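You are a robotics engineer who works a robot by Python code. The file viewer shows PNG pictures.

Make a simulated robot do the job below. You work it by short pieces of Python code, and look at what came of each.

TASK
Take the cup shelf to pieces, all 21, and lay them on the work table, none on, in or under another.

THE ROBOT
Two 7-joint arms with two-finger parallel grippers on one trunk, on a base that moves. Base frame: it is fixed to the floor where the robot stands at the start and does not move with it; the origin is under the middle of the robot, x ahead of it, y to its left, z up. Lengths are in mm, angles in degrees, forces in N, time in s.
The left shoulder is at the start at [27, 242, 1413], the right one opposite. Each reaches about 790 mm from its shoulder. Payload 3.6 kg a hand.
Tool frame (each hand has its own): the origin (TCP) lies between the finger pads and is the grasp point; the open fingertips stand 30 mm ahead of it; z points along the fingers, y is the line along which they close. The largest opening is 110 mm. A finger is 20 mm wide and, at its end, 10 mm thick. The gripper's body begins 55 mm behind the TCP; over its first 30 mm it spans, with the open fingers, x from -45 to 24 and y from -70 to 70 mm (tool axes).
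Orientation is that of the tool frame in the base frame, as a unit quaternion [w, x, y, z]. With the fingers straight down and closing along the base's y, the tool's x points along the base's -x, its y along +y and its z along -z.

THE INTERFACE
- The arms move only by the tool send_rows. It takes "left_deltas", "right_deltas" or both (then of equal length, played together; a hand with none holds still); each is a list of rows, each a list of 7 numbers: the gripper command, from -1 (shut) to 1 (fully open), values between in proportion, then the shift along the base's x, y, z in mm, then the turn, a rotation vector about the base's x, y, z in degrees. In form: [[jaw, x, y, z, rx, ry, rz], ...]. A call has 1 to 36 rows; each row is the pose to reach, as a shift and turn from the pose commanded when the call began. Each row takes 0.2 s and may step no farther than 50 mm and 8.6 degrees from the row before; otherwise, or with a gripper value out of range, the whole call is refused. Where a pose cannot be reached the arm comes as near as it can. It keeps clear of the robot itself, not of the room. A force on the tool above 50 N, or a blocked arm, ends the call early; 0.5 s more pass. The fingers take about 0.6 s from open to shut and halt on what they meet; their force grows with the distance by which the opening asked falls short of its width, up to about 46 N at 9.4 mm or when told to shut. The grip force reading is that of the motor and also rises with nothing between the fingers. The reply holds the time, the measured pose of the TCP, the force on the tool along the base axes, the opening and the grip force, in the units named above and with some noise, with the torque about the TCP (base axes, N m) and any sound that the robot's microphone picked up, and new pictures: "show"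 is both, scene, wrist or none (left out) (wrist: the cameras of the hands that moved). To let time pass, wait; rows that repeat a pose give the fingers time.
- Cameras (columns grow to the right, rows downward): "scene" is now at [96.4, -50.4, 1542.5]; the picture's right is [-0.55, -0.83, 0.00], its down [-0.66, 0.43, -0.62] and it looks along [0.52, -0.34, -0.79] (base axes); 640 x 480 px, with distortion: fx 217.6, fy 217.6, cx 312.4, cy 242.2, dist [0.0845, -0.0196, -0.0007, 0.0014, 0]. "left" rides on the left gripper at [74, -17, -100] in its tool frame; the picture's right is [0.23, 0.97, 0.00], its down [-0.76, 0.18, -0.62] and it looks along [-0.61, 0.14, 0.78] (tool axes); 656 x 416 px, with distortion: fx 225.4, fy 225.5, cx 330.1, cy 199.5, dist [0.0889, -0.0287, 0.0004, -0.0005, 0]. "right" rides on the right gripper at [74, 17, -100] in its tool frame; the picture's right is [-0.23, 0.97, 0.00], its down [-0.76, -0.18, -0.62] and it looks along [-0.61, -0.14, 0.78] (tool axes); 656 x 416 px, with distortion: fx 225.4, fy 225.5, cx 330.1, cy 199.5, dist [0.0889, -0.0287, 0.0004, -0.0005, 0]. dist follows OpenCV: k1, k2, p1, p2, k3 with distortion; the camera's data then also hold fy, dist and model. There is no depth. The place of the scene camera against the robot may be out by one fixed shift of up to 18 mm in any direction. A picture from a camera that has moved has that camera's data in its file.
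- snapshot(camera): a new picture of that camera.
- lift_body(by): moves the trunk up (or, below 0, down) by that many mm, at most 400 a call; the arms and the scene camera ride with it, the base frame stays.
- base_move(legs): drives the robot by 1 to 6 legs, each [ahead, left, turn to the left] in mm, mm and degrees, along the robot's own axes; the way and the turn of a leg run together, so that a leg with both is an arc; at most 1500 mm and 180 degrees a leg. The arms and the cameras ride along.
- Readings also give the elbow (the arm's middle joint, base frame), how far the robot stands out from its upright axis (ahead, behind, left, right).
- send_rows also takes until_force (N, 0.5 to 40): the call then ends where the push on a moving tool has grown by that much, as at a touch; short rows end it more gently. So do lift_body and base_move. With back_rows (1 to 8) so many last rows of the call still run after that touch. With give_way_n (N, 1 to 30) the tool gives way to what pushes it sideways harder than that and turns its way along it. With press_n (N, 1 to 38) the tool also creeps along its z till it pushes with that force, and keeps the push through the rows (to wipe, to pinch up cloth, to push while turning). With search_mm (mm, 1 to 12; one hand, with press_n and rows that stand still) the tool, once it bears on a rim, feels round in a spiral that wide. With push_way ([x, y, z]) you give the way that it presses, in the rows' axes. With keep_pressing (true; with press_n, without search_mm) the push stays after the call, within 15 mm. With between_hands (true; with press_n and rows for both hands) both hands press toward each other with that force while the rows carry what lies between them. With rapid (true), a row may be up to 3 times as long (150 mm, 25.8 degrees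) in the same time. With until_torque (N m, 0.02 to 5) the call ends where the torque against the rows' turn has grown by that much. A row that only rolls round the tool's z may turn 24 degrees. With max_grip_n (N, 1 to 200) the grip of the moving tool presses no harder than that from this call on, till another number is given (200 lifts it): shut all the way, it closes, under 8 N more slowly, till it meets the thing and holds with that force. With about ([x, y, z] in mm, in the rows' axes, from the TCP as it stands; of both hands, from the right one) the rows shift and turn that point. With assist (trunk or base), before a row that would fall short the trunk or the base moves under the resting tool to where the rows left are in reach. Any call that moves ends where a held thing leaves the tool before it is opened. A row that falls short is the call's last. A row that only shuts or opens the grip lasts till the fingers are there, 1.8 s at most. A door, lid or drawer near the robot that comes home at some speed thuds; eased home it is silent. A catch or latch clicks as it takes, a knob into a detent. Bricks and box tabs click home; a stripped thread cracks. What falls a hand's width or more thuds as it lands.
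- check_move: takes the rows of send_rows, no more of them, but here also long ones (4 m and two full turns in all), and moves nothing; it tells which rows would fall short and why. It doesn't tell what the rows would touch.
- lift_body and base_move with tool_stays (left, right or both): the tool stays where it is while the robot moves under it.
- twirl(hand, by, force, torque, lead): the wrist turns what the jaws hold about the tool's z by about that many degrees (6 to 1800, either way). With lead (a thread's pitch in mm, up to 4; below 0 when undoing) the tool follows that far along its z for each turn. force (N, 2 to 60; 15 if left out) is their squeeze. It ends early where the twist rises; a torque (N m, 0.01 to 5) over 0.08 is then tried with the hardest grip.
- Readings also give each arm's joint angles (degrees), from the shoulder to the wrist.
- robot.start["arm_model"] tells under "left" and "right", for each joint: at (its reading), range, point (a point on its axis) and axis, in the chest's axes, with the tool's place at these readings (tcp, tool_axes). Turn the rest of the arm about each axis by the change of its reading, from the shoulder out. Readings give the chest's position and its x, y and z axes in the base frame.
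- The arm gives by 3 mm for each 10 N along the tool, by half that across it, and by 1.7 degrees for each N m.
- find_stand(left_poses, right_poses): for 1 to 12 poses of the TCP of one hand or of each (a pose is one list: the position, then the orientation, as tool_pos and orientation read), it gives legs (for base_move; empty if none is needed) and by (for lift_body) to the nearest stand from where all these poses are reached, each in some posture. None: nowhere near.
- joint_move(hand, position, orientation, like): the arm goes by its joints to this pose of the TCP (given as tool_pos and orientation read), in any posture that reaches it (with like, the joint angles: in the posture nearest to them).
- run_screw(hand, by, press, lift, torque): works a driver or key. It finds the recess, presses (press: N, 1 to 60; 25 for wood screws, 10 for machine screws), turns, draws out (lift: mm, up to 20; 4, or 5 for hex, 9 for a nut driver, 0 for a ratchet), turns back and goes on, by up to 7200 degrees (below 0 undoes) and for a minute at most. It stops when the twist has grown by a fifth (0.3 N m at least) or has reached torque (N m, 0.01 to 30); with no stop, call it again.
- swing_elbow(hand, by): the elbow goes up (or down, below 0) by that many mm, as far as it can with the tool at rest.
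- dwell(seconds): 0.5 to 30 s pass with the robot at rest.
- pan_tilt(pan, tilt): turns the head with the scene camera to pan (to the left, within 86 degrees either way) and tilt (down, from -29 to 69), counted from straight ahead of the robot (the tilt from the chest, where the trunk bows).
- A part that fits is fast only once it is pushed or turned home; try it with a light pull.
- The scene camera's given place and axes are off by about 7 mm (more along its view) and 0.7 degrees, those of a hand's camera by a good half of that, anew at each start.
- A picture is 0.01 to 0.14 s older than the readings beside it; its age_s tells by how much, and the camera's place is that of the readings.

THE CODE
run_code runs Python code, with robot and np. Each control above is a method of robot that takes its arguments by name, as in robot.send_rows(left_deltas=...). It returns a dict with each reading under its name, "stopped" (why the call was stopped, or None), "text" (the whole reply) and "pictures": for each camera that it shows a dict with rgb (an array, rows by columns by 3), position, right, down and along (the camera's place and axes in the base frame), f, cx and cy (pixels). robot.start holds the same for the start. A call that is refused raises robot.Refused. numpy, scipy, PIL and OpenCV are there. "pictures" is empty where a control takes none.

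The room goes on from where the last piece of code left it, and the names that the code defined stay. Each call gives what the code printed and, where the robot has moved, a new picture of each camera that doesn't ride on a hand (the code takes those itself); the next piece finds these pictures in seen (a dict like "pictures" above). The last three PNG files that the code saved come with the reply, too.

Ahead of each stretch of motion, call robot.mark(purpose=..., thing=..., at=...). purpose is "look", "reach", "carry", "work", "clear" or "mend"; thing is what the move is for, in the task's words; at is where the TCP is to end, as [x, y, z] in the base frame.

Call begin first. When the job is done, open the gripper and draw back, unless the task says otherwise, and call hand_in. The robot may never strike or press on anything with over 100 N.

Request:
begin()

```text
The code runs in /workdir/runs/start0.
clock: 0.0
left_tool_pos: [471.3, 355.7, 1274.4]
left_orientation: [0.0, 0.0, 1.0, 0.001]
left_force: [0.9, 0.3, -0.6]
left_torque: [-0.02, -0.02, -0.02]
left_gripper_width: 110.1
left_grasp_force: 0.1
left_joint angles: [86.4, 56.9, -74.2, 91.3, 133.0, -127.5, 79.1]
left_elbow: [222.4, 490.1, 1403.4]
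right_tool_pos: [139.5, -578.9, 1166.8]
right_orientation: [0.0, 0.0, 1.0, 0.001]
right_force: [-0.4, 0.1, 0.2]
right_torque: [0.01, 0.03, 0.0]
right_gripper_width: 109.9
right_grasp_force: 0.2
right_joint angles: [70.1, 14.1, 92.1, 117.9, 61.3, 127.8, 3.9]
right_elbow: [303.6, -350.8, 1302.9]
trunk travel left (down, up): [-527.0, 236.0]
robot x, y, heading: [0.3, -0.8, -0.2]
stands out: [523.0, 288.0, 558.0, 650.0]
chest position: [8.2, 0.0, 1413.4]
chest axes: [[0.9998, 0.0, -0.0205], [0.0, 1.0, 0.0], [0.0205, 0.0, 0.9998]]
head pan, tilt: [-33.4, 51.7]
at 0 s; pictures: scene
```

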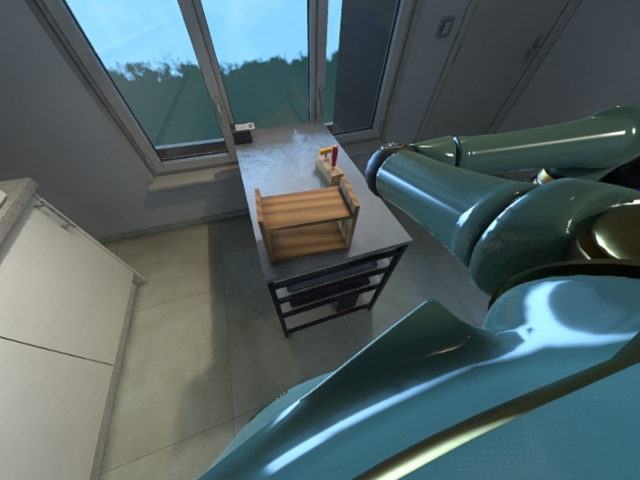

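```python
import numpy as np, cv2, json
from PIL import Image
print(robot.start.keys())
for k,v in robot.start.items():
    if k not in('pictures','text'): print(k, v)
p=robot.start['pictures']
for c in p:
    print(c,{k:v for k,v in p[c].items() if k!='rgb'})
print([m for m in dir(robot) if not m.startswith('_')])
im=p['scene']['rgb']
Image.fromarray(im[110:330,210:430]).resize((1100,1100),Image.BICUBIC).save('z.png')
```

```text
dict_keys(['stopped', 'text', 'clock', 'left_tool_pos', 'left_orientation', 'left_force', 'left_torque', 'left_gripper_width', 'left_grasp_force', 'left_joint angles', 'left_elbow', 'right_tool_pos', 'right_orientation', 'right_force', 'right_torque', 'right_gripper_width', 'right_grasp_force', 'right_joint angles', 'right_elbow', 'trunk travel left (down, up)', 'robot x, y, heading', 'stands out', 'chest position', 'chest axes', 'head pan, tilt', 'pictures', 'arm_model'])
stopped None
clock 0.0
left_tool_pos [471.3, 355.7, 1274.4]
left_orientation [0.0, 0.0, 1.0, 0.001]
left_force [0.9, 0.3, -0.6]
left_torque [-0.02, -0.02, -0.02]
left_gripper_width 110.1
left_grasp_force 0.1
left_joint angles [86.4, 56.9, -74.2, 91.3, 133.0, -127.5, 79.1]
left_elbow [222.4, 490.1, 1403.4]
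right_tool_pos [139.5, -578.9, 1166.8]
right_orientation [0.0, 0.0, 1.0, 0.001]
right_force [-0.4, 0.1, 0.2]
right_torque [0.01, 0.03, 0.0]
right_gripper_width 109.9
right_grasp_force 0.2
right_joint angles [70.1, 14.1, 92.1, 117.9, 61.3, 127.8, 3.9]
right_elbow [303.6, -350.8, 1302.9]
trunk travel left (down, up) [-527.0, 236.0]
robot x, y, heading [0.3, -0.8, -0.2]
stands out [523.0, 288.0, 558.0, 650.0]
chest position [8.2, 0.0, 1413.4]
chest axes [[0.9998, 0.0, -0.0205], [0.0, 1.0, 0.0], [0.0205, 0.0, 0.9998]]
head pan, tilt [-33.4, 51.7]
arm_model {'left': {'at': [86.44, 56.94, -74.18, 91.28, 133.03, -127.47, 79.15], 'range': [[-66.0, 170.0], [-23.0, 147.0], [-147.0, 147.0], [2.0, 144.0], [-164.0, 164.0], [-164.0, 164.0], [-172.0, 172.0]], 'point': [[19.5, 173.7, 0.2], [19.5, 241.7, 0.2], [70.4, 320.2, -2.9], [213.3, 487.9, -3.8], [304.3, 462.0, 15.9], [462.8, 355.6, 59.6], [463.9, 355.5, 4.6]], 'axis': [[0.0, -1.0, 0.0], [0.0617, 0.0, 0.9981], [-0.5444, -0.8381, 0.0337], [0.1687, -0.1488, -0.9744], [-0.8094, 0.5433, -0.2231], [-0.8606, -0.1634, 0.4823], [-0.0209, 0.0002, 0.9998]], 'slides': [False, False, False, False, False, False, False], 'tcp': [466.8, 355.5, -130.3], 'tool_axes': [[-0.9998, -0.0006, -0.0209], [-0.0005, 1.0, -0.0003], [0.0209, -0.0002, -0.9998]]}, 'right': {'at': [70.08, 14.12, 92.14, 117.86, 61.29, 127.78, 3.87], 'range': [[-66.0, 170.0], [-23.0, 147.0], [-147.0, 147.0], [2.0, 144.0], [-164.0, 164.0], [-164.0, 164.0], [-172.0, 172.0]], 'point': [[19.5, -173.7, 0.3], [19.5, -241.7, 0.3], [104.8, -264.5, -30.6], [296.9, -346.0, -101.3], [258.2, -434.0, -91.1], [132.8, -579.5, -52.6], [134.0, -579.5, -107.6]], 'axis': [[0.0, -1.0, 0.0], [-0.3403, 0.0, -0.9403], [0.9119, -0.2439, -0.33], [-0.3315, 0.0362, -0.9428], [-0.64, -0.7429, 0.1965], [0.0685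, -0.8641, -0.4986], [0.0204, -0.0004, -0.9998]], 'slides': [False, False, False, False, False, False, False], 'tcp': [136.7, -579.5, -242.6], 'tool_axes': [[-0.9998, 0.0001, -0.0204], [0.0001, 1.0, -0.0004], [0.0204, -0.0004, -0.9998]]}}
scene {'position': array([  96.4,  -50.4, 1542.5]), 'right': array([-5.504e-01, -8.349e-01,  2.000e-04]), 'down': array([-0.6556,  0.432 , -0.6193]), 'along': array([ 0.517 , -0.341 , -0.7851]), 'f': 217.6, 'cx': 312.4, 'cy': 242.2, 'fy': 217.6, 'dist': array([ 0.0845, -0.0196, -0.0007,  0.0014,  0.    ]), 'model': 'radial', 'age_s': 0.094}
right {'position': array([  66.5, -563.9, 1268.5]), 'right': array([2.271e-01, 9.739e-01, 5.000e-04]), 'down': array([ 0.7632, -0.1783,  0.6212]), 'along': array([ 0.605 , -0.1407, -0.7837]), 'f': 225.4, 'cx': 330.1, 'cy': 199.5, 'fy': 225.5, 'dist': array([ 0.0889, -0.0287,  0.0004, -0.0005,  0.    ]), 'model': 'radial', 'age_s': 0.101}
left {'position': array([ 400.3,  337.8, 1374.4]), 'right': array([-2.281e-01,  9.736e-01, -4.000e-04]), 'down': array([0.7605, 0.1783, 0.6242]), 'along': array([ 0.6079,  0.1421, -0.7812]), 'f': 225.4, 'cx': 330.1, 'cy': 199.5, 'fy': 225.5, 'dist': array([ 0.0889, -0.0287,  0.0004, -0.0005,  0.    ]), 'model': 'radial', 'age_s': 0.095}
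['Refused', 'start']
at 0 s; pictures: z.png
```

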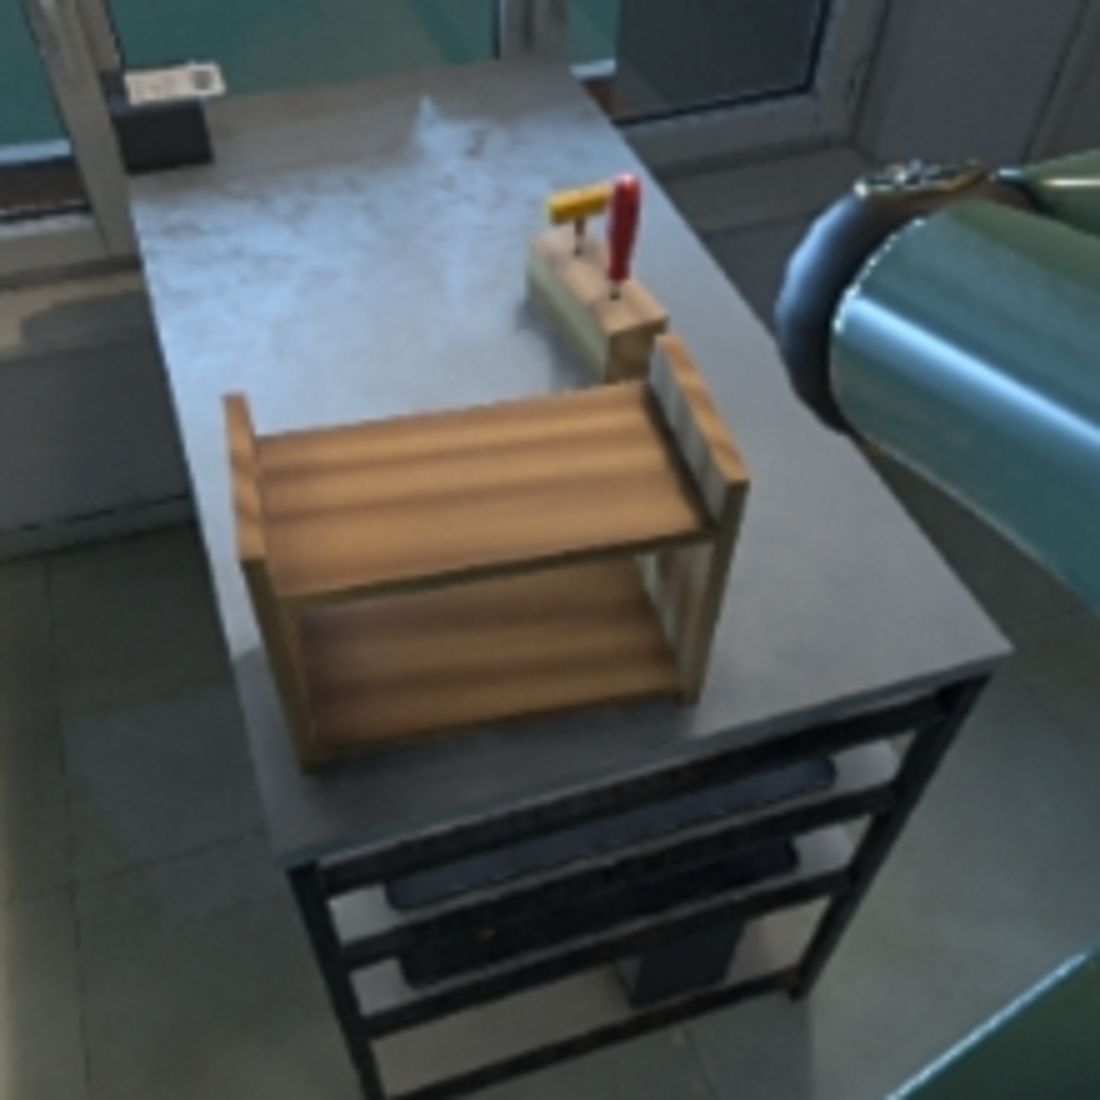

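```python
Image.fromarray(p['right']['rgb']).resize((1312,832),Image.BICUBIC).save('r.png')
Image.fromarray(p['left']['rgb']).resize((1312,832),Image.BICUBIC).save('l.png')
print(robot.start['text'])
```

```text
clock: 0.0
left_tool_pos: [471.3, 355.7, 1274.4]
left_orientation: [0.0, 0.0, 1.0, 0.001]
left_force: [0.9, 0.3, -0.6]
left_torque: [-0.02, -0.02, -0.02]
left_gripper_width: 110.1
left_grasp_force: 0.1
left_joint angles: [86.4, 56.9, -74.2, 91.3, 133.0, -127.5, 79.1]
left_elbow: [222.4, 490.1, 1403.4]
right_tool_pos: [139.5, -578.9, 1166.8]
right_orientation: [0.0, 0.0, 1.0, 0.001]
right_force: [-0.4, 0.1, 0.2]
right_torque: [0.01, 0.03, 0.0]
right_gripper_width: 109.9
right_grasp_force: 0.2
right_joint angles: [70.1, 14.1, 92.1, 117.9, 61.3, 127.8, 3.9]
right_elbow: [303.6, -350.8, 1302.9]
trunk travel left (down, up): [-527.0, 236.0]
robot x, y, heading: [0.3, -0.8, -0.2]
stands out: [523.0, 288.0, 558.0, 650.0]
chest position: [8.2, 0.0, 1413.4]
chest axes: [[0.9998, 0.0, -0.0205], [0.0, 1.0, 0.0], [0.0205, 0.0, 0.9998]]
head pan, tilt: [-33.4, 51.7]
at 0 s; pictures: r.png, l.png
```

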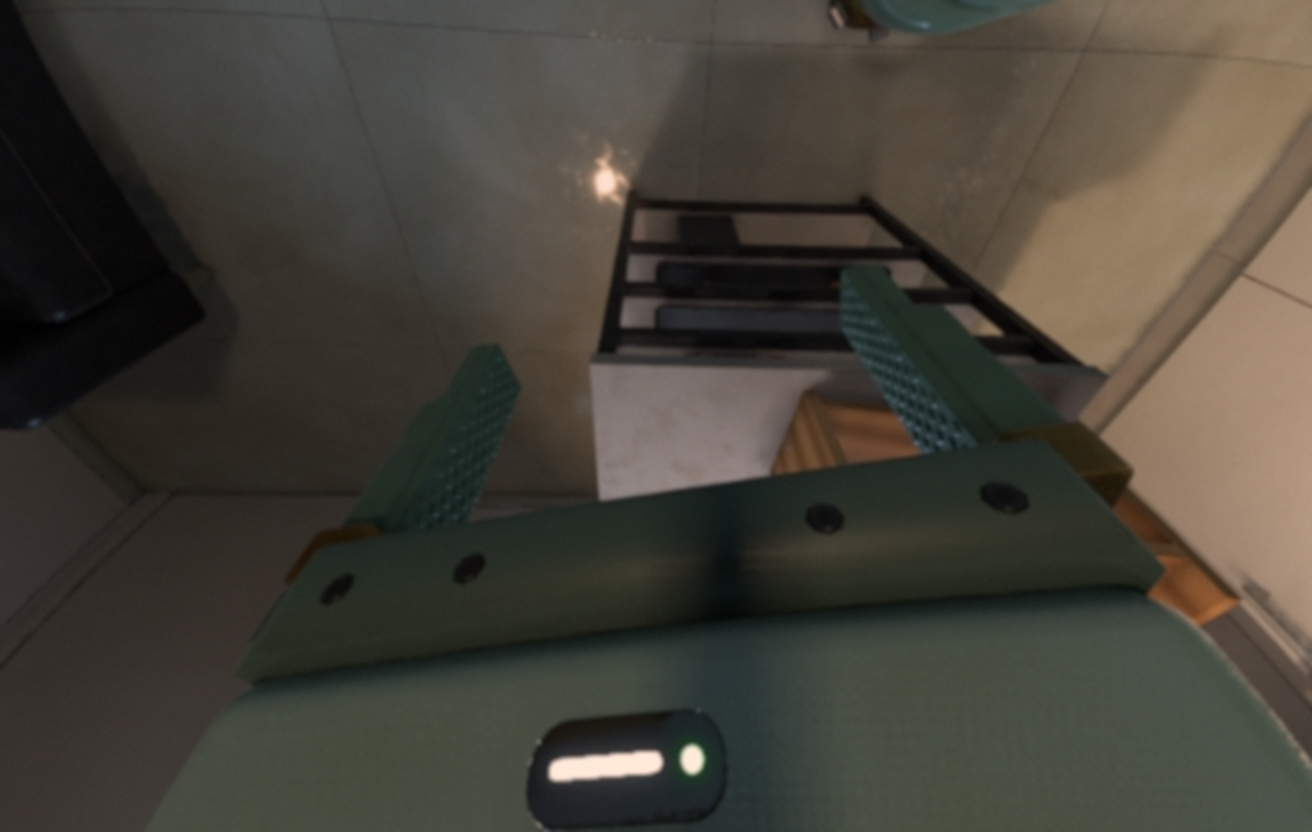

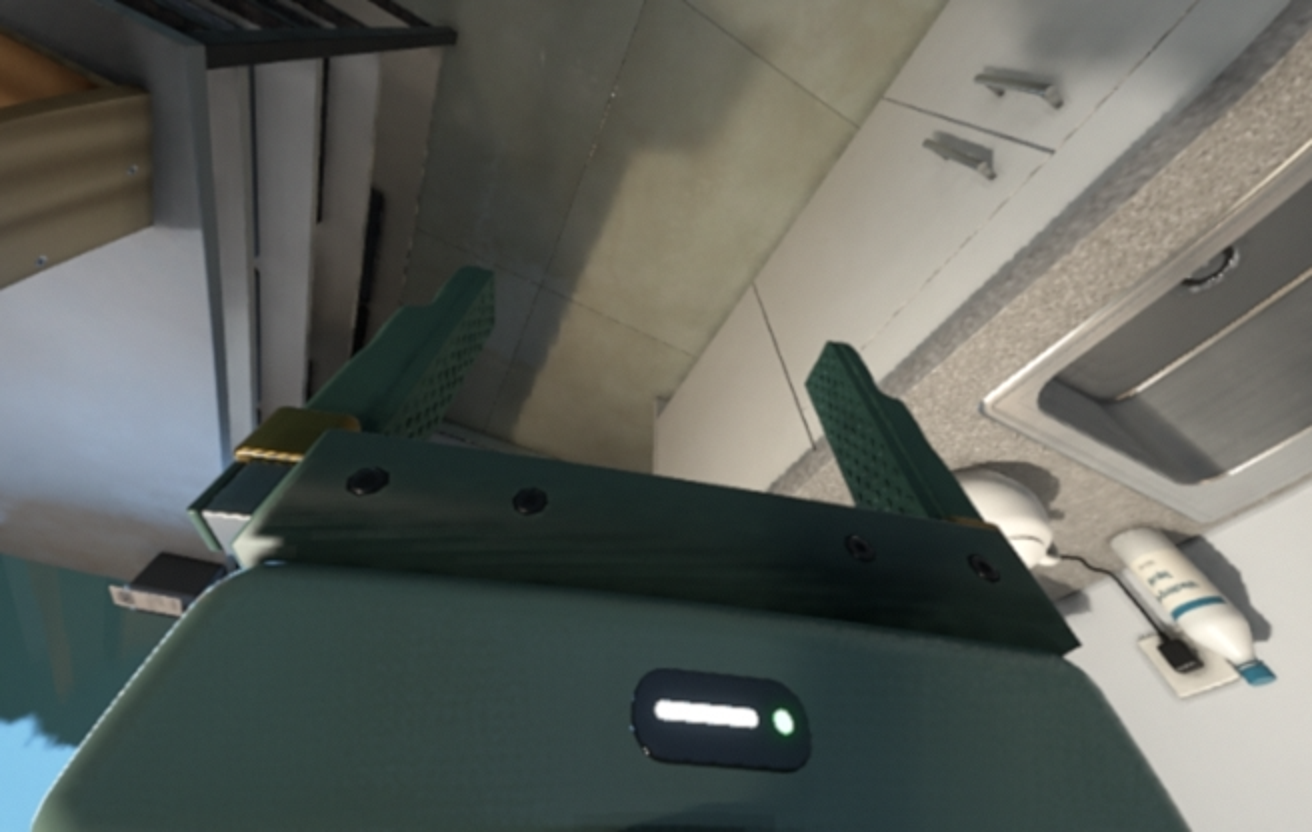

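```python
from scipy.spatial.transform import Rotation as R
np.set_printoptions(precision=2,suppress=True,linewidth=160)
def Kd(c):
    return np.array([[c['f'],0,c['cx']],[0,c.get('fy',c['f']),c['cy']],[0,0,1.]]), np.array(c['dist'],float)
def ray(c,u,v):
    K,d=Kd(c)
    n=cv2.undistortPointsIter(np.array([[[u,v]]],float),K,d,None,None,(cv2.TERM_CRITERIA_COUNT|cv2.TERM_CRITERIA_EPS,100,1e-9))[0,0]
    r=n[0]*np.array(c['right'])+n[1]*np.array(c['down'])+np.array(c['along'])
    return np.array(c['position'],float), r/np.linalg.norm(r)
def proj(c,P):
    P=np.atleast_2d(np.array(P,float))-np.array(c['position'])
    X=np.stack([P@np.array(c['right']),P@np.array(c['down']),P@np.array(c['along'])],1)
    K,d=Kd(c)
    uv,_=cv2.projectPoints(X.reshape(-1,1,3),np.zeros(3),np.zeros(3),K,d)
    return uv.reshape(-1,2)
def onz(c,u,v,z):
    o,r=ray(c,u,v); return o+r*(z-o[2])/r[2]
def onplane(c,u,v,p0,n):
    o,r=ray(c,u,v); n=np.array(n,float); return o+r*((np.array(p0)-o)@n)/(r@n)
def tri(obs):
    A=np.zeros((3,3));b=np.zeros(3);rs=[]
    for c,u,v in obs:
        o,r=ray(c,u,v);M=np.eye(3)-np.outer(r,r);A+=M;b+=M@o;rs.append((o,M))
    X=np.linalg.solve(A,b)
    return X,[round(float(np.linalg.norm(M@(X-o))),1) for o,M in rs]
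def zoom(c,u0,v0,u1,v1,name='z.png',s=None,grid=True,gamma=1.0,pts=None,flip=False):
    im=c['rgb'][v0:v1,u0:u1]
    if s is None: s=max(1,int(1200/max(u1-u0,v1-v0)))
    if gamma!=1: im=(255*(im/255.)**gamma).astype(np.uint8)
    im=cv2.resize(im,None,fx=s,fy=s,interpolation=cv2.INTER_CUBIC).copy()
    if grid:
        st=10 if (u1-u0)<=150 else (20 if (u1-u0)<=350 else 50)
        for u in range((u0//st+1)*st,u1,st):
            x=int((u-u0+.5)*s);cv2.line(im,(x,0),(x,10),(255,255,0),1);cv2.putText(im,str(u),(x-12,22),0,.4,(255,255,0),1)
        for v in range((v0//st+1)*st,v1,st):
            y=int((v-v0+.5)*s);cv2.line(im,(0,y),(10,y),(255,255,0),1);cv2.putText(im,str(v),(12,y+4),0,.4,(255,255,0),1)
    if pts is not None:
        for q in proj(c,pts):
            x,y=int((q[0]-u0+.5)*s),int((q[1]-v0+.5)*s)
            if abs(x)<1e4 and abs(y)<1e4: cv2.drawMarker(im,(x,y),(0,255,0),cv2.MARKER_CROSS,9,1)
    Image.fromarray(im).save(name); return s
S0=p['scene'];L0=p['left'];R0=p['right']
def z5(x,y): return (210+x/5-.5,110+y/5-.5)
# table corner near-left, near-right
print(tri([(S0,*z5(278,860)),(L0,203/2,43/2),(R0,1106/2,373/2)]))
print(tri([(S0,*z5(1012,650)),(R0,591/2,362/2)]))
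print('shelf near left bottom',tri([(S0,*z5(303,772)),(L0,150/2,92/2)]))
print('shelf near right bottom',tri([(S0,*z5(697,703)),(R0,806/2,392/2)]))
```

```text
(array([ 527.61, -107.49,  784.38]), [14.1, 9.6, 6.4])
(array([ 348.14, -715.87,  818.52]), [7.1, 7.1])
shelf near left bottom (array([ 589.03, -169.23,  784.32]), [6.7, 6.7])
shelf near right bottom (array([ 452.23, -465.42,  816.27]), [4.8, 4.8])
at 0 s; pictures: none, as the robot has not moved
```

```python
for z in (790,810):
    print(z)
    for n,xy in dict(NL=(278,860),NR=(1012,650),FL=(118,110),FR=(565,60),shNL=(303,772),shNR=(697,703),blk=(608,385),blk2=(528,300)).items():
        print(n,onz(S0,*z5(*xy),z))
    print('R0 NR',onz(R0,591/2,362/2,z),'R0 NL',onz(R0,1106/2,373/2,z),'L0 NL',onz(L0,203/2,43/2,z), onz(L0,150/2,92/2,z),onz(L0,152/2,226/2,z),onz(R0,806/2,392/2,z))
zoom(L0,0,0,200,200,'a.png',gamma=.7)
zoom(R0,270,80,640,330,'b.png',gamma=.7)
zoom(S0,240,130,380,290,'c.png',gamma=.7)
```

```text
790
NL [ 531.46 -119.95  790.  ]
NR [ 365.17 -748.34  790.  ]
FL [1724.93 -456.24  790.  ]
FR [ 1513.83 -1074.95   790.  ]
shNL [ 592.75 -171.46  790.  ]
shNR [ 470.29 -483.69  790.  ]
blk [ 859.84 -676.3   790.  ]
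blk2 [1039.62 -691.21  790.  ]
R0 NR [ 357.63 -721.67  790.  ] R0 NL [ 520.77 -105.94  790.  ] L0 NL [523.64 -91.66 790.  ] [ 581.11 -158.7   790.  ] [ 734.5  -214.47  790.  ] [ 468.34 -458.67  790.  ]
810
NL [ 519.9 -118.1  810. ]
NR [ 358.03 -729.79  810.  ]
FL [1681.65 -445.45  810.  ]
FR [ 1476.16 -1047.72   810.  ]
shNL [ 579.56 -168.25  810.  ]
shNR [ 460.35 -472.18  810.  ]
blk [ 839.55 -659.67  810.  ]
blk2 [1014.55 -674.17  810.  ]
R0 NR [ 345.46 -715.08  810.  ] R0 NL [ 501.78 -125.08  810.  ] L0 NL [519.42 -76.96 810.  ] [ 574.92 -141.71  810.  ] [ 723.06 -195.57  810.  ] [ 451.55 -463.07  810.  ]
at 0 s; pictures: a.png, b.png, c.png
```

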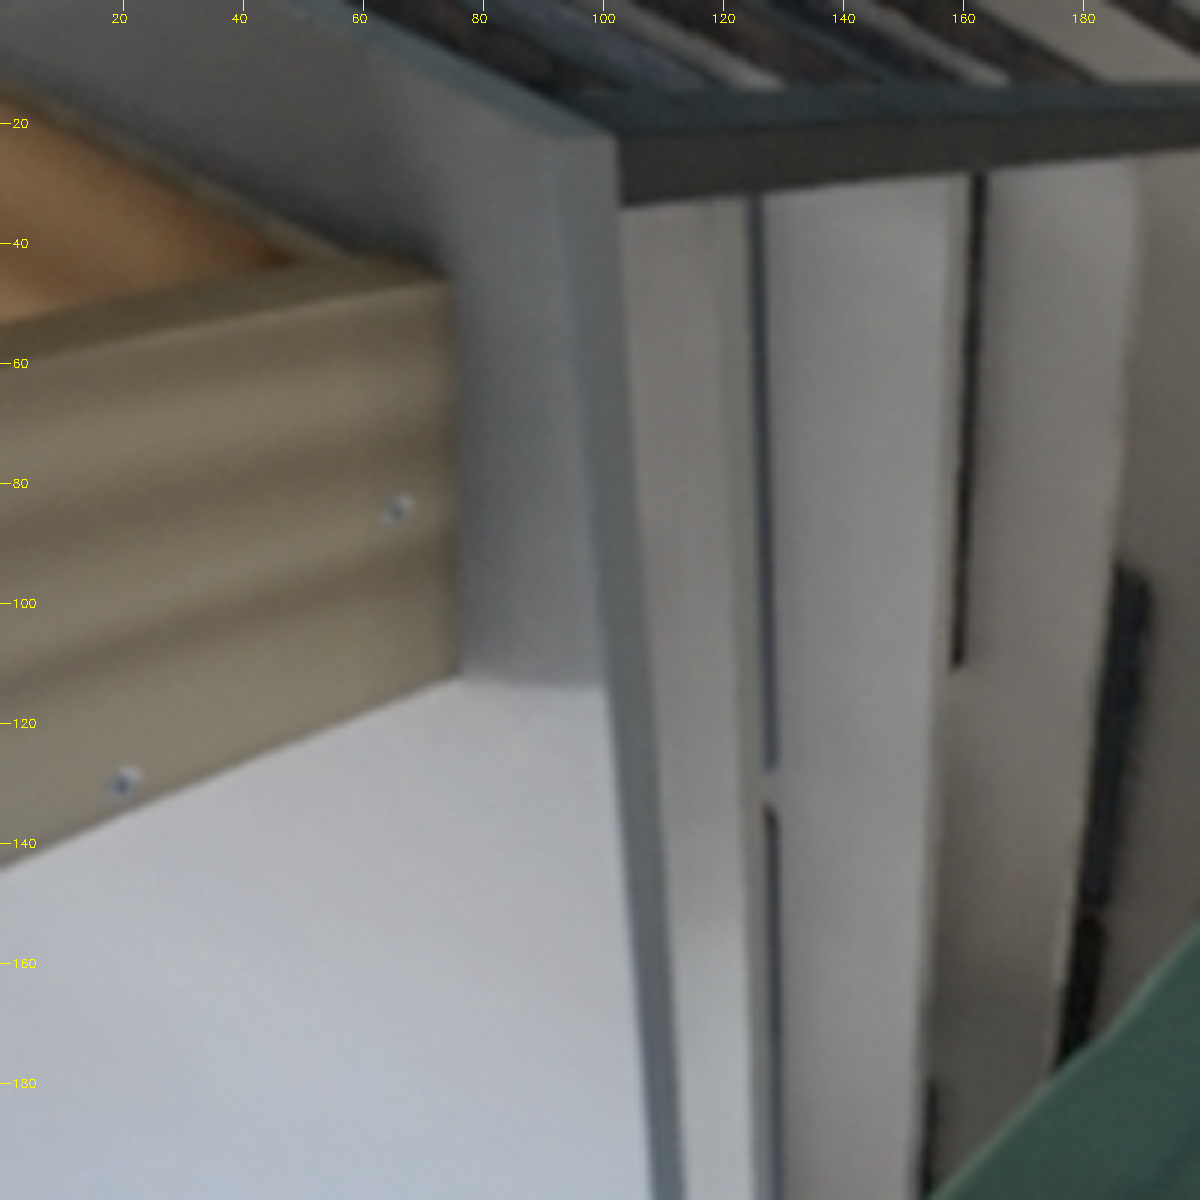

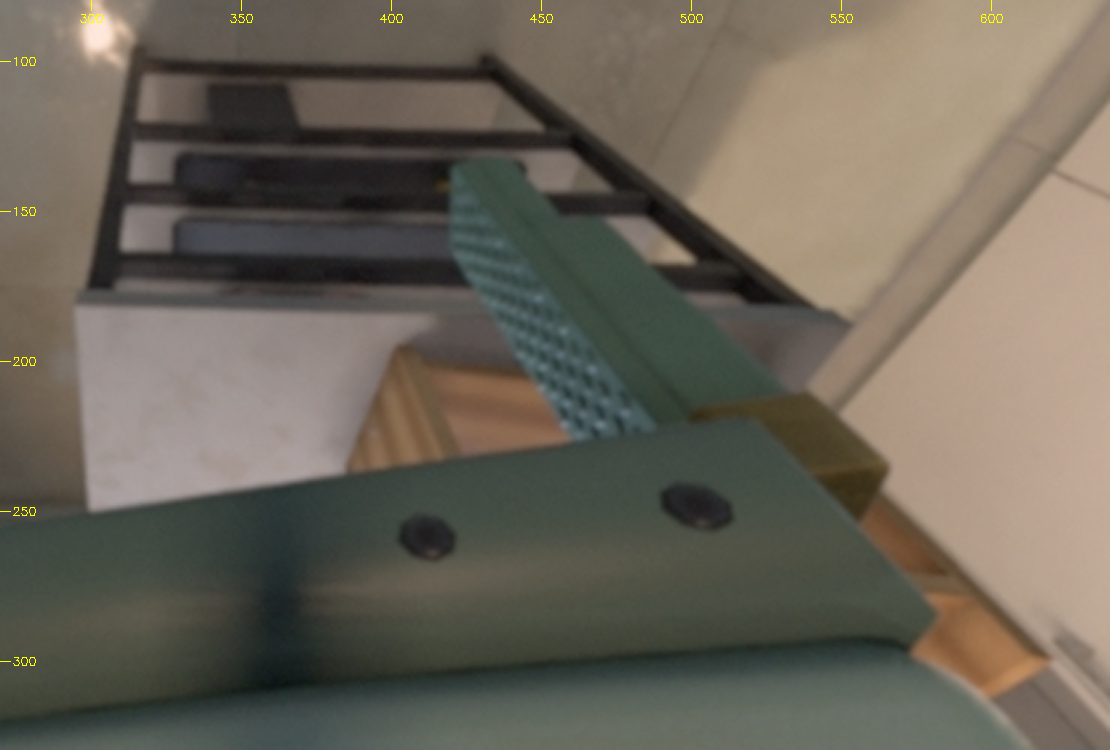

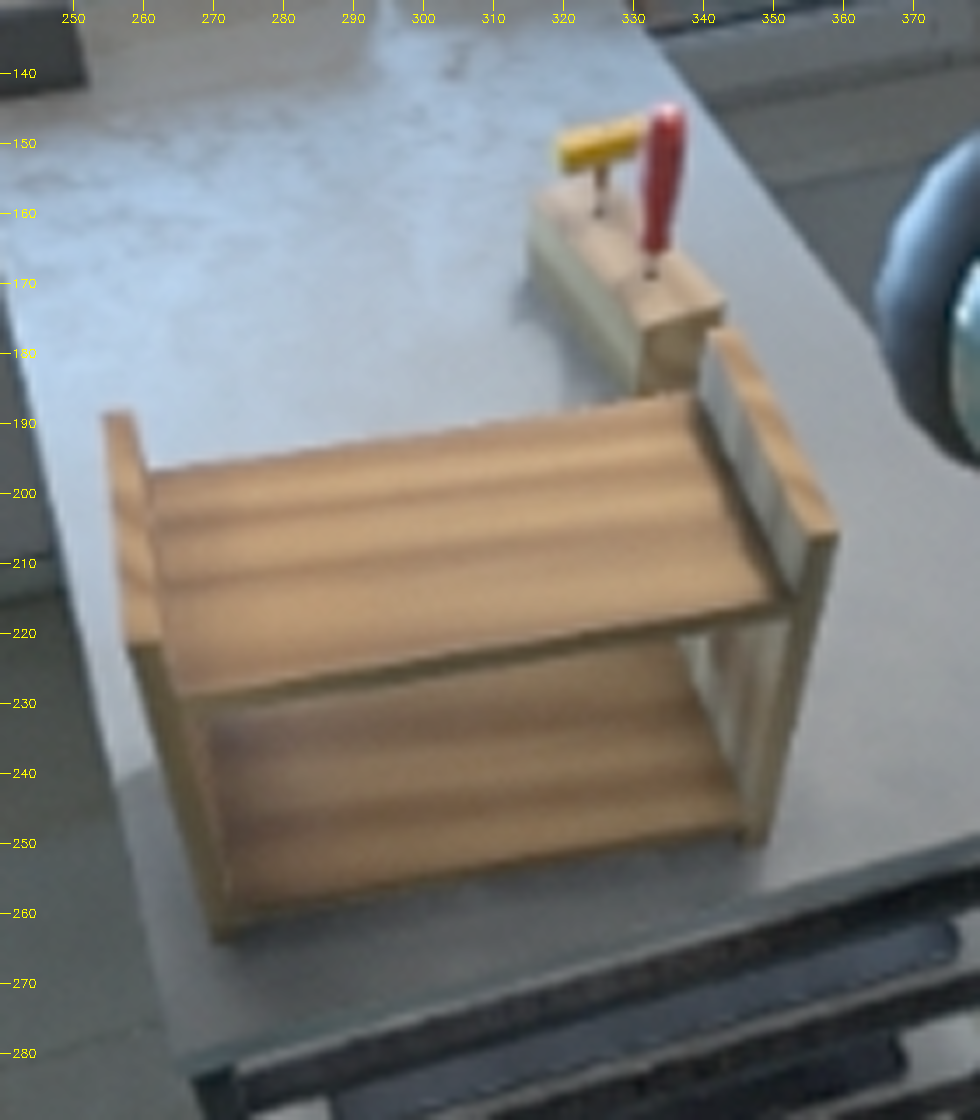

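```python
for n,uv in dict(k1=(135,285),k2=(97,478),w1=(105,243),w2=(240,215),w3=(350,165),legNL=(286,337),legNR=(370,309)).items():
    print(n,onz(S0,*uv,0))
print('ctr',onz(S0,37,181,900),onz(S0,0,245,900))
print('L0 kitchen',onz(L0,655/2,402/2,0),onz(L0,945/2,5/2,0),'leg',onz(L0,455/2,36/2,0))
print('R0',[onz(R0,x/2,y/2,0) for x,y in [(205,315),(150,495),(590,500),(633,192),(865,198),(830,15),(880,35),(1050,3)]])
print(tri([(L0,92,22),(R0,553,188)]),tri([(L0,92,22),(R0,553,188),(S0,265,281.5)]))
print(tri([(R0,295,181.5),(S0,412,239.5)]))
print(tri([(L0,75,46),(S0,270,264)]))
print(tri([(R0,403,194.5),(S0,349,250)]))
print(tri([(R0,620,300),(S0,257.5,221.5)]))
```

```text
k1 [1504.31  621.98    0.  ]
k2 [497.18 888.12   0.  ]
w1 [2079.64  765.99    0.  ]
w2 [1793.71 -309.73    0.  ]
w3 [ 1868.04 -1772.3      0.  ]
legNL [ 538.85 -131.87    0.  ]
legNR [ 373.36 -729.08    0.  ]
ctr [1469.46  493.1   900.  ] [1099.32  574.75  900.  ]
L0 kitchen [1489.13  571.37    0.  ] [235.71 948.4    0.  ] leg [ 535.84 -115.86    0.  ]
R0 [array([  427.13, -2036.54,     0.  ]), array([ 1057.69, -2887.57,     0.  ]), array([ 1519.75, -1214.2 ,     0.  ]), array([ 360.94, -704.43,    0.  ]), array([ 517.99, -122.  ,    0.  ]), array([ 133.54, -215.81,    0.  ]), array([ 191.83, -113.01,    0.  ]), array([223.57, 216.41,   0.  ])]
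(array([ 526.24, -106.52,  792.41]), [2.2, 2.2]) (array([ 526.5 , -111.88,  793.43]), [4.2, 5.8, 7.8])
(array([ 348.85, -717.4 ,  817.84]), [6.4, 6.4])
(array([ 588.73, -168.7 ,  784.76]), [6.6, 6.6])
(array([ 450.75, -465.4 ,  815.26]), [6.9, 6.9])
(array([ 572.69, -163.43, 1052.36]), [5.8, 5.8])
at 0 s; pictures: none, as the robot has not moved
```

```python
def height_over(c,u,v,xy):
    o,r=ray(c,u,v); t=((np.array(xy[:2])-o[:2])@r[:2])/(r[:2]@r[:2]); return o+r*t
ZT=797
b=onz(S0,330.5,186.5,ZT); print('blk corner',b, height_over(S0,331,176,b))
b2=onz(S0,315,169,ZT); print('blk far corner',b2, height_over(S0,315.3,158.5,b2))
zt=height_over(S0,315.3,158.5,b2)[2]
for uv in [(331,176),(343,173),(315.3,158.5),(332.5,168.7),(325,160.3)]: print(uv,onz(S0,*uv,zt))
h=onz(S0,332.5,168.7,zt); print('driver top',height_over(S0,334.7,146,h),height_over(S0,333,165.5,h))
h2=onz(S0,325,160.3,zt); print('key top',height_over(S0,325.5,149.5,h2))
a=onz(S0,270,264,ZT);bb=onz(S0,349,250,ZT);print(a,bb,np.linalg.norm(a-bb))
print(height_over(S0,257.7,221.5,a),height_over(S0,359,205.5,bb))
zz=1045
for uv in [(257.7,221.5),(254.2,188.7),(359,205.5),(344.5,176.3)]: print(onz(S0,*uv,zz))
q=[0,0,1,0]
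print(robot.find_stand(right_poses=[[h[0],h[1],1000]+q]))
```

```text
blk corner [ 854.55 -667.78  797.  ] [ 855.75 -666.29  862.43]
blk far corner [1035.29 -687.51  797.  ] [1034.75 -688.32  862.62]
(331, 176) [ 855.54 -666.12  862.62]
(343, 173) [ 841.39 -733.41  862.62]
(315.3, 158.5) [1034.75 -688.32  862.62]
(332.5, 168.7) [ 902.95 -710.75  862.62]
(325, 160.3) [ 990.03 -723.3   862.62]
driver top [ 902.21 -711.64  985.65] [ 902.2  -711.66  881.48]
key top [ 990.25 -723.    924.27]
[ 587.92 -169.79  797.  ] [ 466.99 -480.35  797.  ] 333.2738574673335
[ 588.09 -169.1  1044.01] [ 467.21 -480.16 1046.89]
[ 587.12 -168.87 1045.  ]
[ 741.19 -226.75 1045.  ]
[ 468.62 -481.8  1045.  ]
[ 621.96 -542.01 1045.  ]
{'stopped': None, 'text': 'legs: [[150.0, -450.0, 0.0], [0.0, 0.0, 30.0]]\nby: -400.0', 'legs': [[150.0, -450.0, 0.0], [0.0, 0.0, 30.0]], 'by': -400.0, 'pictures': {}}
at 0 s; pictures: scene
```

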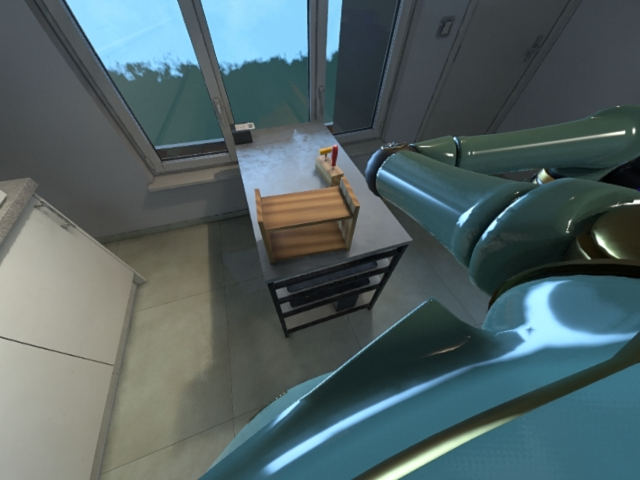

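```python
AM=robot.start['arm_model']
def rotm(ax,deg):
    ax=np.array(ax,float);ax/=np.linalg.norm(ax);return R.from_rotvec(ax*np.radians(deg)).as_matrix()
def fk(side,q,allp=False):
    m=AM[side];Rm=np.eye(3);t=np.zeros(3);pts=[];axs=[]
    for i in range(7):
        p_=np.array(m['point'][i]);a=np.array(m['axis'][i])
        pts.append(Rm@p_+t);axs.append(Rm@a/np.linalg.norm(a))
        Ri=rotm(a,q[i]-m['at'][i]); t=t+Rm@(p_-Ri@p_); Rm=Rm@Ri
    P=Rm@np.array(m['tcp'])+t; T=Rm@np.array(m['tool_axes']).T
    return (P,T,np.array(pts),np.array(axs)) if allp else (P,T)
for s in('left','right'):
    P,T,pts,axs=fk(s,[0,0,0,2,0,0,0],True);print(s,P,'\n',T,'\n',pts,'\n',axs)
r=robot.check_move(right_deltas=[[1,763,-132,-170,0,0,0]]);print(r['text'])
for x in (600,650,700,750,800,850,900):
    print(x,robot.find_stand(right_poses=[[x,-242,960,0,0,1,0],[x,-242,1060,0,0,1,0]])['text'].replace('\n',' '))
```

```text
left [  36.6   241.71 -790.41] 
 [[-1.    0.    0.04]
 [ 0.    1.    0.  ]
 [-0.04 -0.   -1.  ]] 
 [[  19.5   173.7     0.2 ]
 [  19.5   241.7     0.2 ]
 [  19.58  241.78  -93.41]
 [  48.87  241.76 -311.78]
 [  22.9   241.75 -404.87]
 [  29.78  241.75 -600.59]
 [  31.79  241.68 -655.56]] 
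 [[ 0.   -1.    0.  ]
 [ 1.    0.    0.  ]
 [-0.   -0.    1.  ]
 [ 0.   -1.   -0.  ]
 [-0.04 -0.    1.  ]
 [-0.02 -0.87  0.5 ]
 [-0.04 -0.    1.  ]]
right [  36.43 -241.62 -790.44] 
 [[-1.   -0.    0.04]
 [-0.    1.   -0.  ]
 [-0.04 -0.   -1.  ]] 
 [[  19.5  -173.7     0.3 ]
 [  19.5  -241.7     0.3 ]
 [  19.51 -241.68  -93.25]
 [  48.74 -241.69 -311.62]
 [  22.76 -241.71 -404.74]
 [  29.7  -241.67 -600.52]
 [  31.72 -241.66 -655.49]] 
 [[ 0.   -1.    0.  ]
 [-1.    0.   -0.  ]
 [ 0.    0.   -1.  ]
 [ 0.   -1.   -0.  ]
 [ 0.04  0.   -1.  ]
 [ 0.02 -0.87 -0.5 ]
 [ 0.04 -0.   -1.  ]]
right hand would fall short: row 1 (row 1: the arm is stretched; short by 455.0 mm and 0.0 degrees; no clear posture reaches the last pose from here; it does with the base 318.0 mm ahead and -318.0 to the left and the trunk moved by -150.0; with assist the robot looks for a place from which the rows are in reach)
600 legs: [[75.0, 0.0, 0.0]] by: -200.0
650 legs: [[225.0, 0.0, 0.0]] by: 0.0
700 legs: [[225.0, 0.0, 0.0]] by: -100.0
750 legs: [[225.0, 0.0, 0.0]] by: -200.0
800 legs: [[300.0, 75.0, 0.0]] by: -200.0
850 legs: [[300.0, 75.0, 0.0]] by: -300.0
900 legs: [[450.0, 150.0, 0.0]] by: -100.0
at 0 s; pictures: scene
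```

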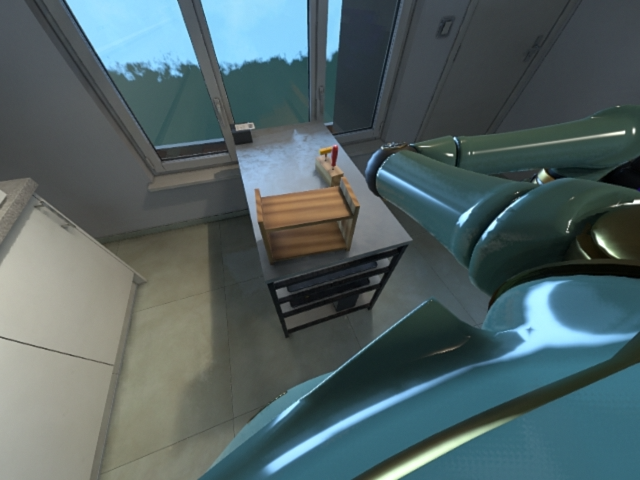

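```python
from scipy.optimize import least_squares
from scipy.spatial.transform import Slerp
ST=dict(robot.start)
def upd(r):
    for k,v in r.items():
        if k not in('pictures','text','stopped'): ST[k]=v
    return r
def q2m(q): return R.from_quat([q[1],q[2],q[3],q[0]]).as_matrix()
def m2q(M):
    x,y,z,w=R.from_matrix(M).as_quat(); return [float(w),float(x),float(y),float(z)]
def unit(v): v=np.array(v,float); return v/np.linalg.norm(v)
def frame(z,x):
    z=unit(z);x=np.array(x,float);x=unit(x-z*(x@z));return np.stack([x,np.cross(z,x),z],1)
def Rz(d): return rotm([0,0,1],d)
def Ry(d): return rotm([0,1,0],d)
def Rx(d): return rotm([1,0,0],d)
def chest(): return np.array(ST['chest position']),np.array(ST['chest axes']).T
def pose(s): return np.array(ST[s+'_tool_pos']),q2m(ST[s+'_orientation'])
def ik(side,P,T,q0,ch=None,wreg=0.02,qref=None):
    c,A=ch or chest(); Pc=A.T@(np.array(P)-c);Tc=A.T@T
    rg=np.array(AM[side]['range']); q0=np.clip(q0,rg[:,0]+1,rg[:,1]-1); qr=q0 if qref is None else np.array(qref)
    def f(q):
        p_,t_=fk(side,q)
        return np.r_[p_-Pc,np.degrees(R.from_matrix(t_@Tc.T).as_rotvec())*3,wreg*(q-qr)]
    s=least_squares(f,q0,bounds=(rg[:,0]+.5,rg[:,1]-.5),max_nfev=60)
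    return s.x,np.linalg.norm(s.fun[:6])
def elbow(side,q,ch=None):
    c,A=ch or chest(); return c+A@fk(side,q,True)[2][3]
def allik(side,P,T,ch=None,n=30,seed=0):
    rs=np.random.RandomState(seed);rg=np.array(AM[side]['range']);out=[]
    for i in range(n):
        q0=rg[:,0]+(rg[:,1]-rg[:,0])*(.15+.7*rs.rand(7)); q0[:4]=np.array([30,40,0,90])+rs.randn(4)*[30,20,50,15]
        q,e=ik(side,P,T,q0,ch,wreg=.005)
        if e<1: out.append(q)
    return out
def rowsto(side,poses,g=1,base=None):
    P0,T0=base or pose(side)
    return [[g]+list(map(float,np.array(P)-P0))+list(map(float,np.degrees(R.from_matrix(T@T0.T).as_rotvec()))) for P,T in poses]
def wheel(side,cen,head,roll,splay=18,half=65,zb=76,dx=-52):
    s=1 if side=='left' else -1
    M=Rz(head)@Rx(roll)
    p_=np.array([dx,s*half,zb]); T=Rz(-s*splay)@frame([1,0,0],[0,s,0])
    return np.array(cen)+M@p_,M@T
for fw in (440,500,560):
    d={}
    for s in('left','right'):
        ps=[wheel(s,[fw,0,797+124+200],0,0),wheel(s,[fw,0,797+231+200],0,0),wheel(s,[fw,0,797+231+200],0,45),wheel(s,[fw,0,797+231+200],0,90),wheel(s,[fw,0,797+166+200],0,90),
            wheel(s,[fw,0,797+231+200],0,45),wheel(s,[fw,0,797+231+200],0,0),wheel(s,[fw,0,797+231+200],0,-45),wheel(s,[fw,0,797+231+200],0,-90),wheel(s,[fw,0,797+166+200],0,-90)]
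        d[s+'_deltas']=rowsto(s,ps)
    try: print(fw,robot.check_move(**d)['text'])
    except Exception as e: print(e)
```

```text
440 left hand would fall short: row 4, 5, 6 (row 4: the arm would meet the robot's body; short by 60.0 mm and 46.0 degrees; another posture of the arm reaches the last pose; with assist the robot looks for a place from which the rows are in reach)
right hand would fall short: row 1, 2, 3, 4, 5, 6, 7, 8, 9, 10 (row 1: joint 4 at its end (1 is at the shoulder); short by 463.0 mm and 106.0 degrees; the last pose is in reach with the trunk moved by -50.0 mm; with assist the robot looks for a place from which the rows are in reach)
500 right hand would fall short: row 1, 2, 3, 4, 5, 6, 7, 8, 9, 10 (row 1: joint 4 at its end (1 is at the shoulder); short by 478.0 mm and 104.0 degrees; another posture of the arm reaches the last pose; with assist the robot looks for a place from which the rows are in reach)
560 left hand would fall short: row 4, 5 (row 4: the arm would meet the other arm; short by 13.0 mm and 7.0 degrees; another posture of the arm reaches the last pose; with assist the robot looks for a place from which the rows are in reach)
right hand would fall short: row 1, 2, 3, 4, 5, 6, 7, 8, 9, 10 (row 1: joint 4 at its end (1 is at the shoulder); short by 495.0 mm and 102.0 degrees; another posture of the arm reaches the last pose; with assist the robot looks for a place from which the rows are in reach)
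at 0 s; pictures: scene
```

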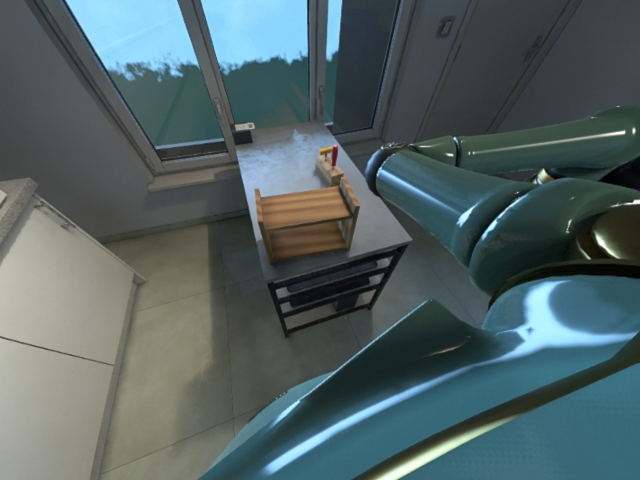

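```python
Tdown=q2m([0,0,1,0])
def wheelseq(s,fw,dz,**k):
    W=lambda h,r: wheel(s,[fw,0,797+h+dz],0,r,**k)
    return [W(124,0),W(231,0),W(231,45),W(231,90),W(166,90),W(231,45),W(231,0),W(231,-45),W(231,-90),W(166,-90)]
for fw in (460,520,580):
  for k in (dict(splay=18,half=65),dict(splay=25,half=80)):
    d={}
    for s in('left','right'):
        sg=1 if s=='left' else -1
        ps=[(np.array([450,sg*470,1230]),Tdown),(np.array([500,sg*300,1230]),Tdown)]+wheelseq(s,fw,200,**k)
        d[s+'_deltas']=rowsto(s,ps)
    try: print(fw,k,robot.check_move(**d)['text'])
    except Exception as e: print(e)
for s in('left','right'):
    P,T=wheel(s,[520,0,797+124+200],0,0)
    for q in allik(s,P,T,n=12): print(s,q.round(0),elbow(s,q).round(0))
```

```text
460 {'splay': 18, 'half': 65} right hand would fall short: row 3, 4, 5, 6, 7, 8, 9, 10, 11, 12 (row 3: joint 2, 3 at its end (1 is at the shoulder); short by 239.0 mm and 123.0 degrees; another posture of the arm reaches the last pose; with assist the robot looks for a place from which the rows are in reach)
460 {'splay': 25, 'half': 80} right hand would fall short: row 3, 4, 5, 6, 7, 8, 9, 10, 11, 12 (row 3: joint 2, 3 at its end (1 is at the shoulder); short by 226.0 mm and 126.0 degrees; another posture of the arm reaches the last pose; with assist the robot looks for a place from which the rows are in reach)
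520 {'splay': 18, 'half': 65} right hand would fall short: row 3, 4, 5, 6, 7, 8, 9, 10, 11, 12 (row 3: joint 2, 3 at its end (1 is at the shoulder); short by 224.0 mm and 123.0 degrees; another posture of the arm reaches the last pose; with assist the robot looks for a place from which the rows are in reach)
520 {'splay': 25, 'half': 80} right hand would fall short: row 3, 4, 5, 6, 7, 8, 9, 10, 11, 12 (row 3: joint 2, 3 at its end (1 is at the shoulder); short by 210.0 mm and 125.0 degrees; another posture of the arm reaches the last pose; with assist the robot looks for a place from which the rows are in reach)
580 {'splay': 18, 'half': 65} right hand would fall short: row 3, 4, 5, 6, 7, 8, 9, 10, 11, 12 (row 3: joint 2, 3 at its end (1 is at the shoulder); short by 222.0 mm and 122.0 degrees; another posture of the arm reaches the last pose; with assist the robot looks for a place from which the rows are in reach)
580 {'splay': 25, 'half': 80} right hand would fall short: row 3, 4, 5, 6, 7, 8, 9, 10, 11, 12 (row 3: joint 2, 3 at its end (1 is at the shoulder); short by 208.0 mm and 125.0 degrees; another posture of the arm reaches the last pose; with assist the robot looks for a place from which the rows are in reach)
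left [ 12.  22. -44. 118. 129.  45. 136.] [ 106.  338. 1126.]
left [  -9.  -22.   -9.  118. -163.   33.   35.] [   7.  118. 1126.]
left [ -2.  -0. -23. 118.  -4. -30. -74.] [  35.  228. 1100.]
left [  -8.  -19.  -11.  118.   28.  -31. -120.] [   9.  137. 1119.]
left [ 13.  22. -45. 118. -27. -45. -20.] [ 108.  339. 1126.]
left [  6.  15. -36. 118. -23. -38. -36.] [  78.  304. 1110.]
left [ 42.  36. -79. 118. -24. -71.  18.] [ 207.  401. 1212.]
left [ 59.  36. -99. 118. -17. -83.  35.] [ 253.  403. 1266.]
left [  4.  12. -34. 118. -21. -36. -42.] [  70.  292. 1107.]
left [ -5.  -8. -18. 118.  10. -29. -94.] [  21.  189. 1104.]
left [ 16.  25. -49. 118. -28. -49. -13.] [ 123.  354. 1136.]
right [ 12.  22. -44. 118. 129.  45. 136.] [ 106. -338. 1126.]
right [  -9.  -22.   -9.  118. -163.   33.   35.] [   7. -118. 1126.]
right [ -2.  -0. -23. 118.  -4. -30. -74.] [  35. -228. 1100.]
right [  -8.  -19.  -11.  118.   28.  -31. -120.] [   9. -137. 1119.]
right [ 13.  22. -45. 118. -27. -45. -20.] [ 107. -339. 1126.]
right [  6.  15. -36. 118. -23. -38. -36.] [  78. -303. 1110.]
right [ 42.  36. -79. 118. -24. -71.  18.] [ 207. -401. 1212.]
right [ 59.  36. -99. 118. -17. -83.  35.] [ 253. -403. 1267.]
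right [  4.  12. -34. 118. -21. -36. -42.] [  69. -292. 1107.]
right [ -5.  -8. -18. 118.  10. -29. -94.] [  21. -189. 1105.]
right [ 16.  25. -49. 118. -28. -49. -13.] [ 122. -354. 1137.]
at 0 s; pictures: scene
```

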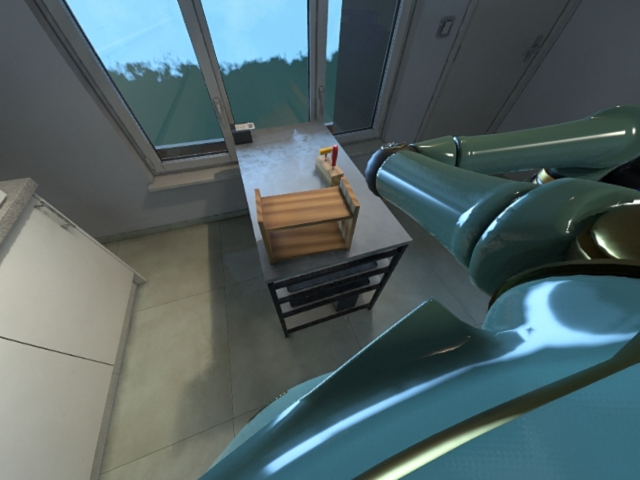

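```python
def leg_to(cur,goal):
    th=np.radians(goal[2]-cur[2]); d=Rz(-cur[2])[:2,:2]@(np.array(goal[:2])-np.array(cur[:2]))
    if abs(th)<1e-6: v=d
    else:
        V=np.array([[np.sin(th),-(1-np.cos(th))],[1-np.cos(th),np.sin(th)]])/th; v=np.linalg.solve(V,d)
    return [float(v[0]),float(v[1]),float(np.degrees(th))]
def brief(r):
    o=[f"t={r.get('clock')} stopped={r.get('stopped')}"]
    for s in('left','right'):
        if s+'_tool_pos' in r: o.append(f"{s[0].upper()} p={r[s+'_tool_pos']} F={r[s+'_force']} M={r[s+'_torque']} w={r[s+'_gripper_width']} g={r[s+'_grasp_force']} q={np.round(r[s+'_joint angles']).astype(int).tolist()}")
    known=('clock','left_','right_','trunk travel','robot x','stands out','chest','head pan')
    o+=[l for l in r['text'].split('\n') if l.strip() and not l.startswith(known)]
    print('\n'.join(o))
hd=-21.3; fc=np.array([527,-325.]); goal=list(fc-470*Rz(hd)[:2,0])+[hd]; print(goal)
robot.mark(purpose='reach',thing='cup shelf',at=[555,-336,997])
r=upd(robot.base_move(legs=[leg_to([0,0,0],goal)])); print(r['text']); S1=r['pictures']['scene']
r=upd(robot.lift_body(by=-200)); print(r['text'])
r=upd(robot.pan_tilt(pan=0,tilt=42)); S2=r['pictures']['scene']
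r=robot.snapshot(camera='scene'); print(r['text'])
```

```text
[np.float64(89.10512303479197), np.float64(-154.27192167770016), -21.3]
clock: 2.0
left_tool_pos: [658.1, 8.0, 1273.2]
left_orientation: [0.0, 0.183, 0.983, -0.001]
left_force: [-0.8, 0.6, 0.5]
left_torque: [-0.03, -0.06, 0.01]
left_gripper_width: 110.1
left_grasp_force: 0.2
left_joint angles: [86.5, 57.0, -74.2, 91.3, 133.1, -127.5, 79.2]
left_elbow: [469.3, 217.1, 1401.8]
right_tool_pos: [10.2, -745.6, 1169.4]
right_orientation: [0.0, 0.185, 0.983, -0.002]
right_force: [0.4, 0.2, 0.2]
right_torque: [-0.01, -0.03, -0.02]
right_gripper_width: 109.9
right_grasp_force: 0.0
right_joint angles: [70.1, 14.2, 92.1, 117.9, 61.2, 127.8, 3.8]
right_elbow: [247.8, -591.7, 1306.6]
trunk travel left (down, up): [-527.0, 236.0]
robot x, y, heading: [90.2, -153.7, -20.9]
stands out: [522.0, 297.0, 560.0, 648.0]
chest position: [96.9, -157.8, 1413.3]
chest axes: [[0.9325, -0.3607, -0.0197], [0.3608, 0.9327, -0.0012], [0.0188, -0.006, 0.9998]]
head pan, tilt: [-33.4, 51.7]
clock: 5.1
left_tool_pos: [657.0, 6.7, 1073.8]
left_orientation: [0.0, 0.183, 0.983, -0.001]
left_force: [0.0, -0.2, 0.1]
left_torque: [0.02, -0.04, -0.01]
left_gripper_width: 110.1
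left_grasp_force: 0.0
left_joint angles: [98.4, 63.5, -82.5, 101.3, 134.2, -121.8, 80.0]
left_elbow: [485.8, 238.6, 1224.4]
right_tool_pos: [11.1, -745.5, 969.0]
right_orientation: [0.0, 0.184, 0.983, -0.001]
right_force: [0.0, 0.2, 0.4]
right_torque: [0.0, 0.0, -0.01]
right_gripper_width: 109.9
right_grasp_force: 0.0
right_joint angles: [77.8, 18.6, 95.3, 120.2, 62.0, 124.3, -1.7]
right_elbow: [270.3, -619.6, 1117.4]
trunk travel left (down, up): [-327.0, 436.0]
robot x, y, heading: [90.1, -153.4, -20.9]
stands out: [522.0, 296.0, 576.0, 649.0]
chest position: [131.1, -171.8, 1216.2]
chest axes: [[0.9258, -0.3576, -0.1225], [0.3603, 0.9328, 0.0], [0.1142, -0.0441, 0.9925]]
head pan, tilt: [-33.4, 51.7]
taken
at 7 s; pictures: scene
```

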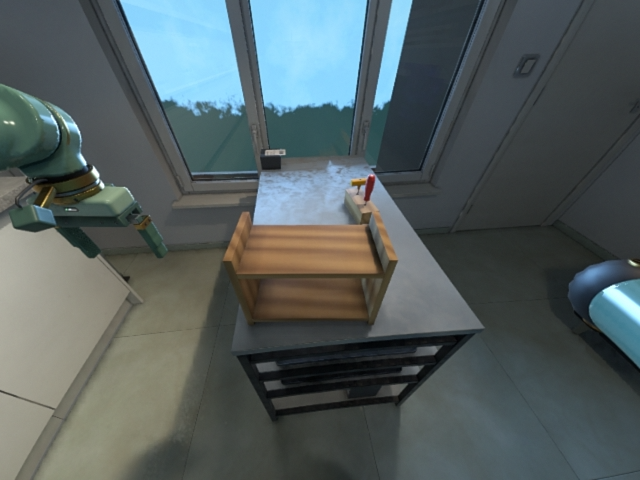

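```python
print({k:v for k,v in S2.items() if k!='rgb'})
P,T=pose('left')
tips=[P+T@np.array([x,y,30]) for x in(-10,10) for y in(-55,55)]
zoom(S2,0,160,190,280,'a.png',pts=tips,gamma=.7)
zoom(S2,215,160,415,340,'b.png',gamma=.8)
Image.fromarray(S1['rgb']).resize((1280,960),Image.BICUBIC).save('c.png')
```

```text
{'position': array([ 248.6, -217.1, 1359.5]), 'right': array([-0.36, -0.93,  0.  ]), 'down': array([-0.63,  0.24, -0.74]), 'along': array([ 0.69, -0.27, -0.67]), 'f': 217.6, 'cx': 312.4, 'cy': 242.2, 'fy': 217.6, 'dist': array([ 0.08, -0.02, -0.  ,  0.  ,  0.  ]), 'model': 'radial', 'age_s': 0.097}
at 7 s; pictures: a.png, b.png, c.png
```

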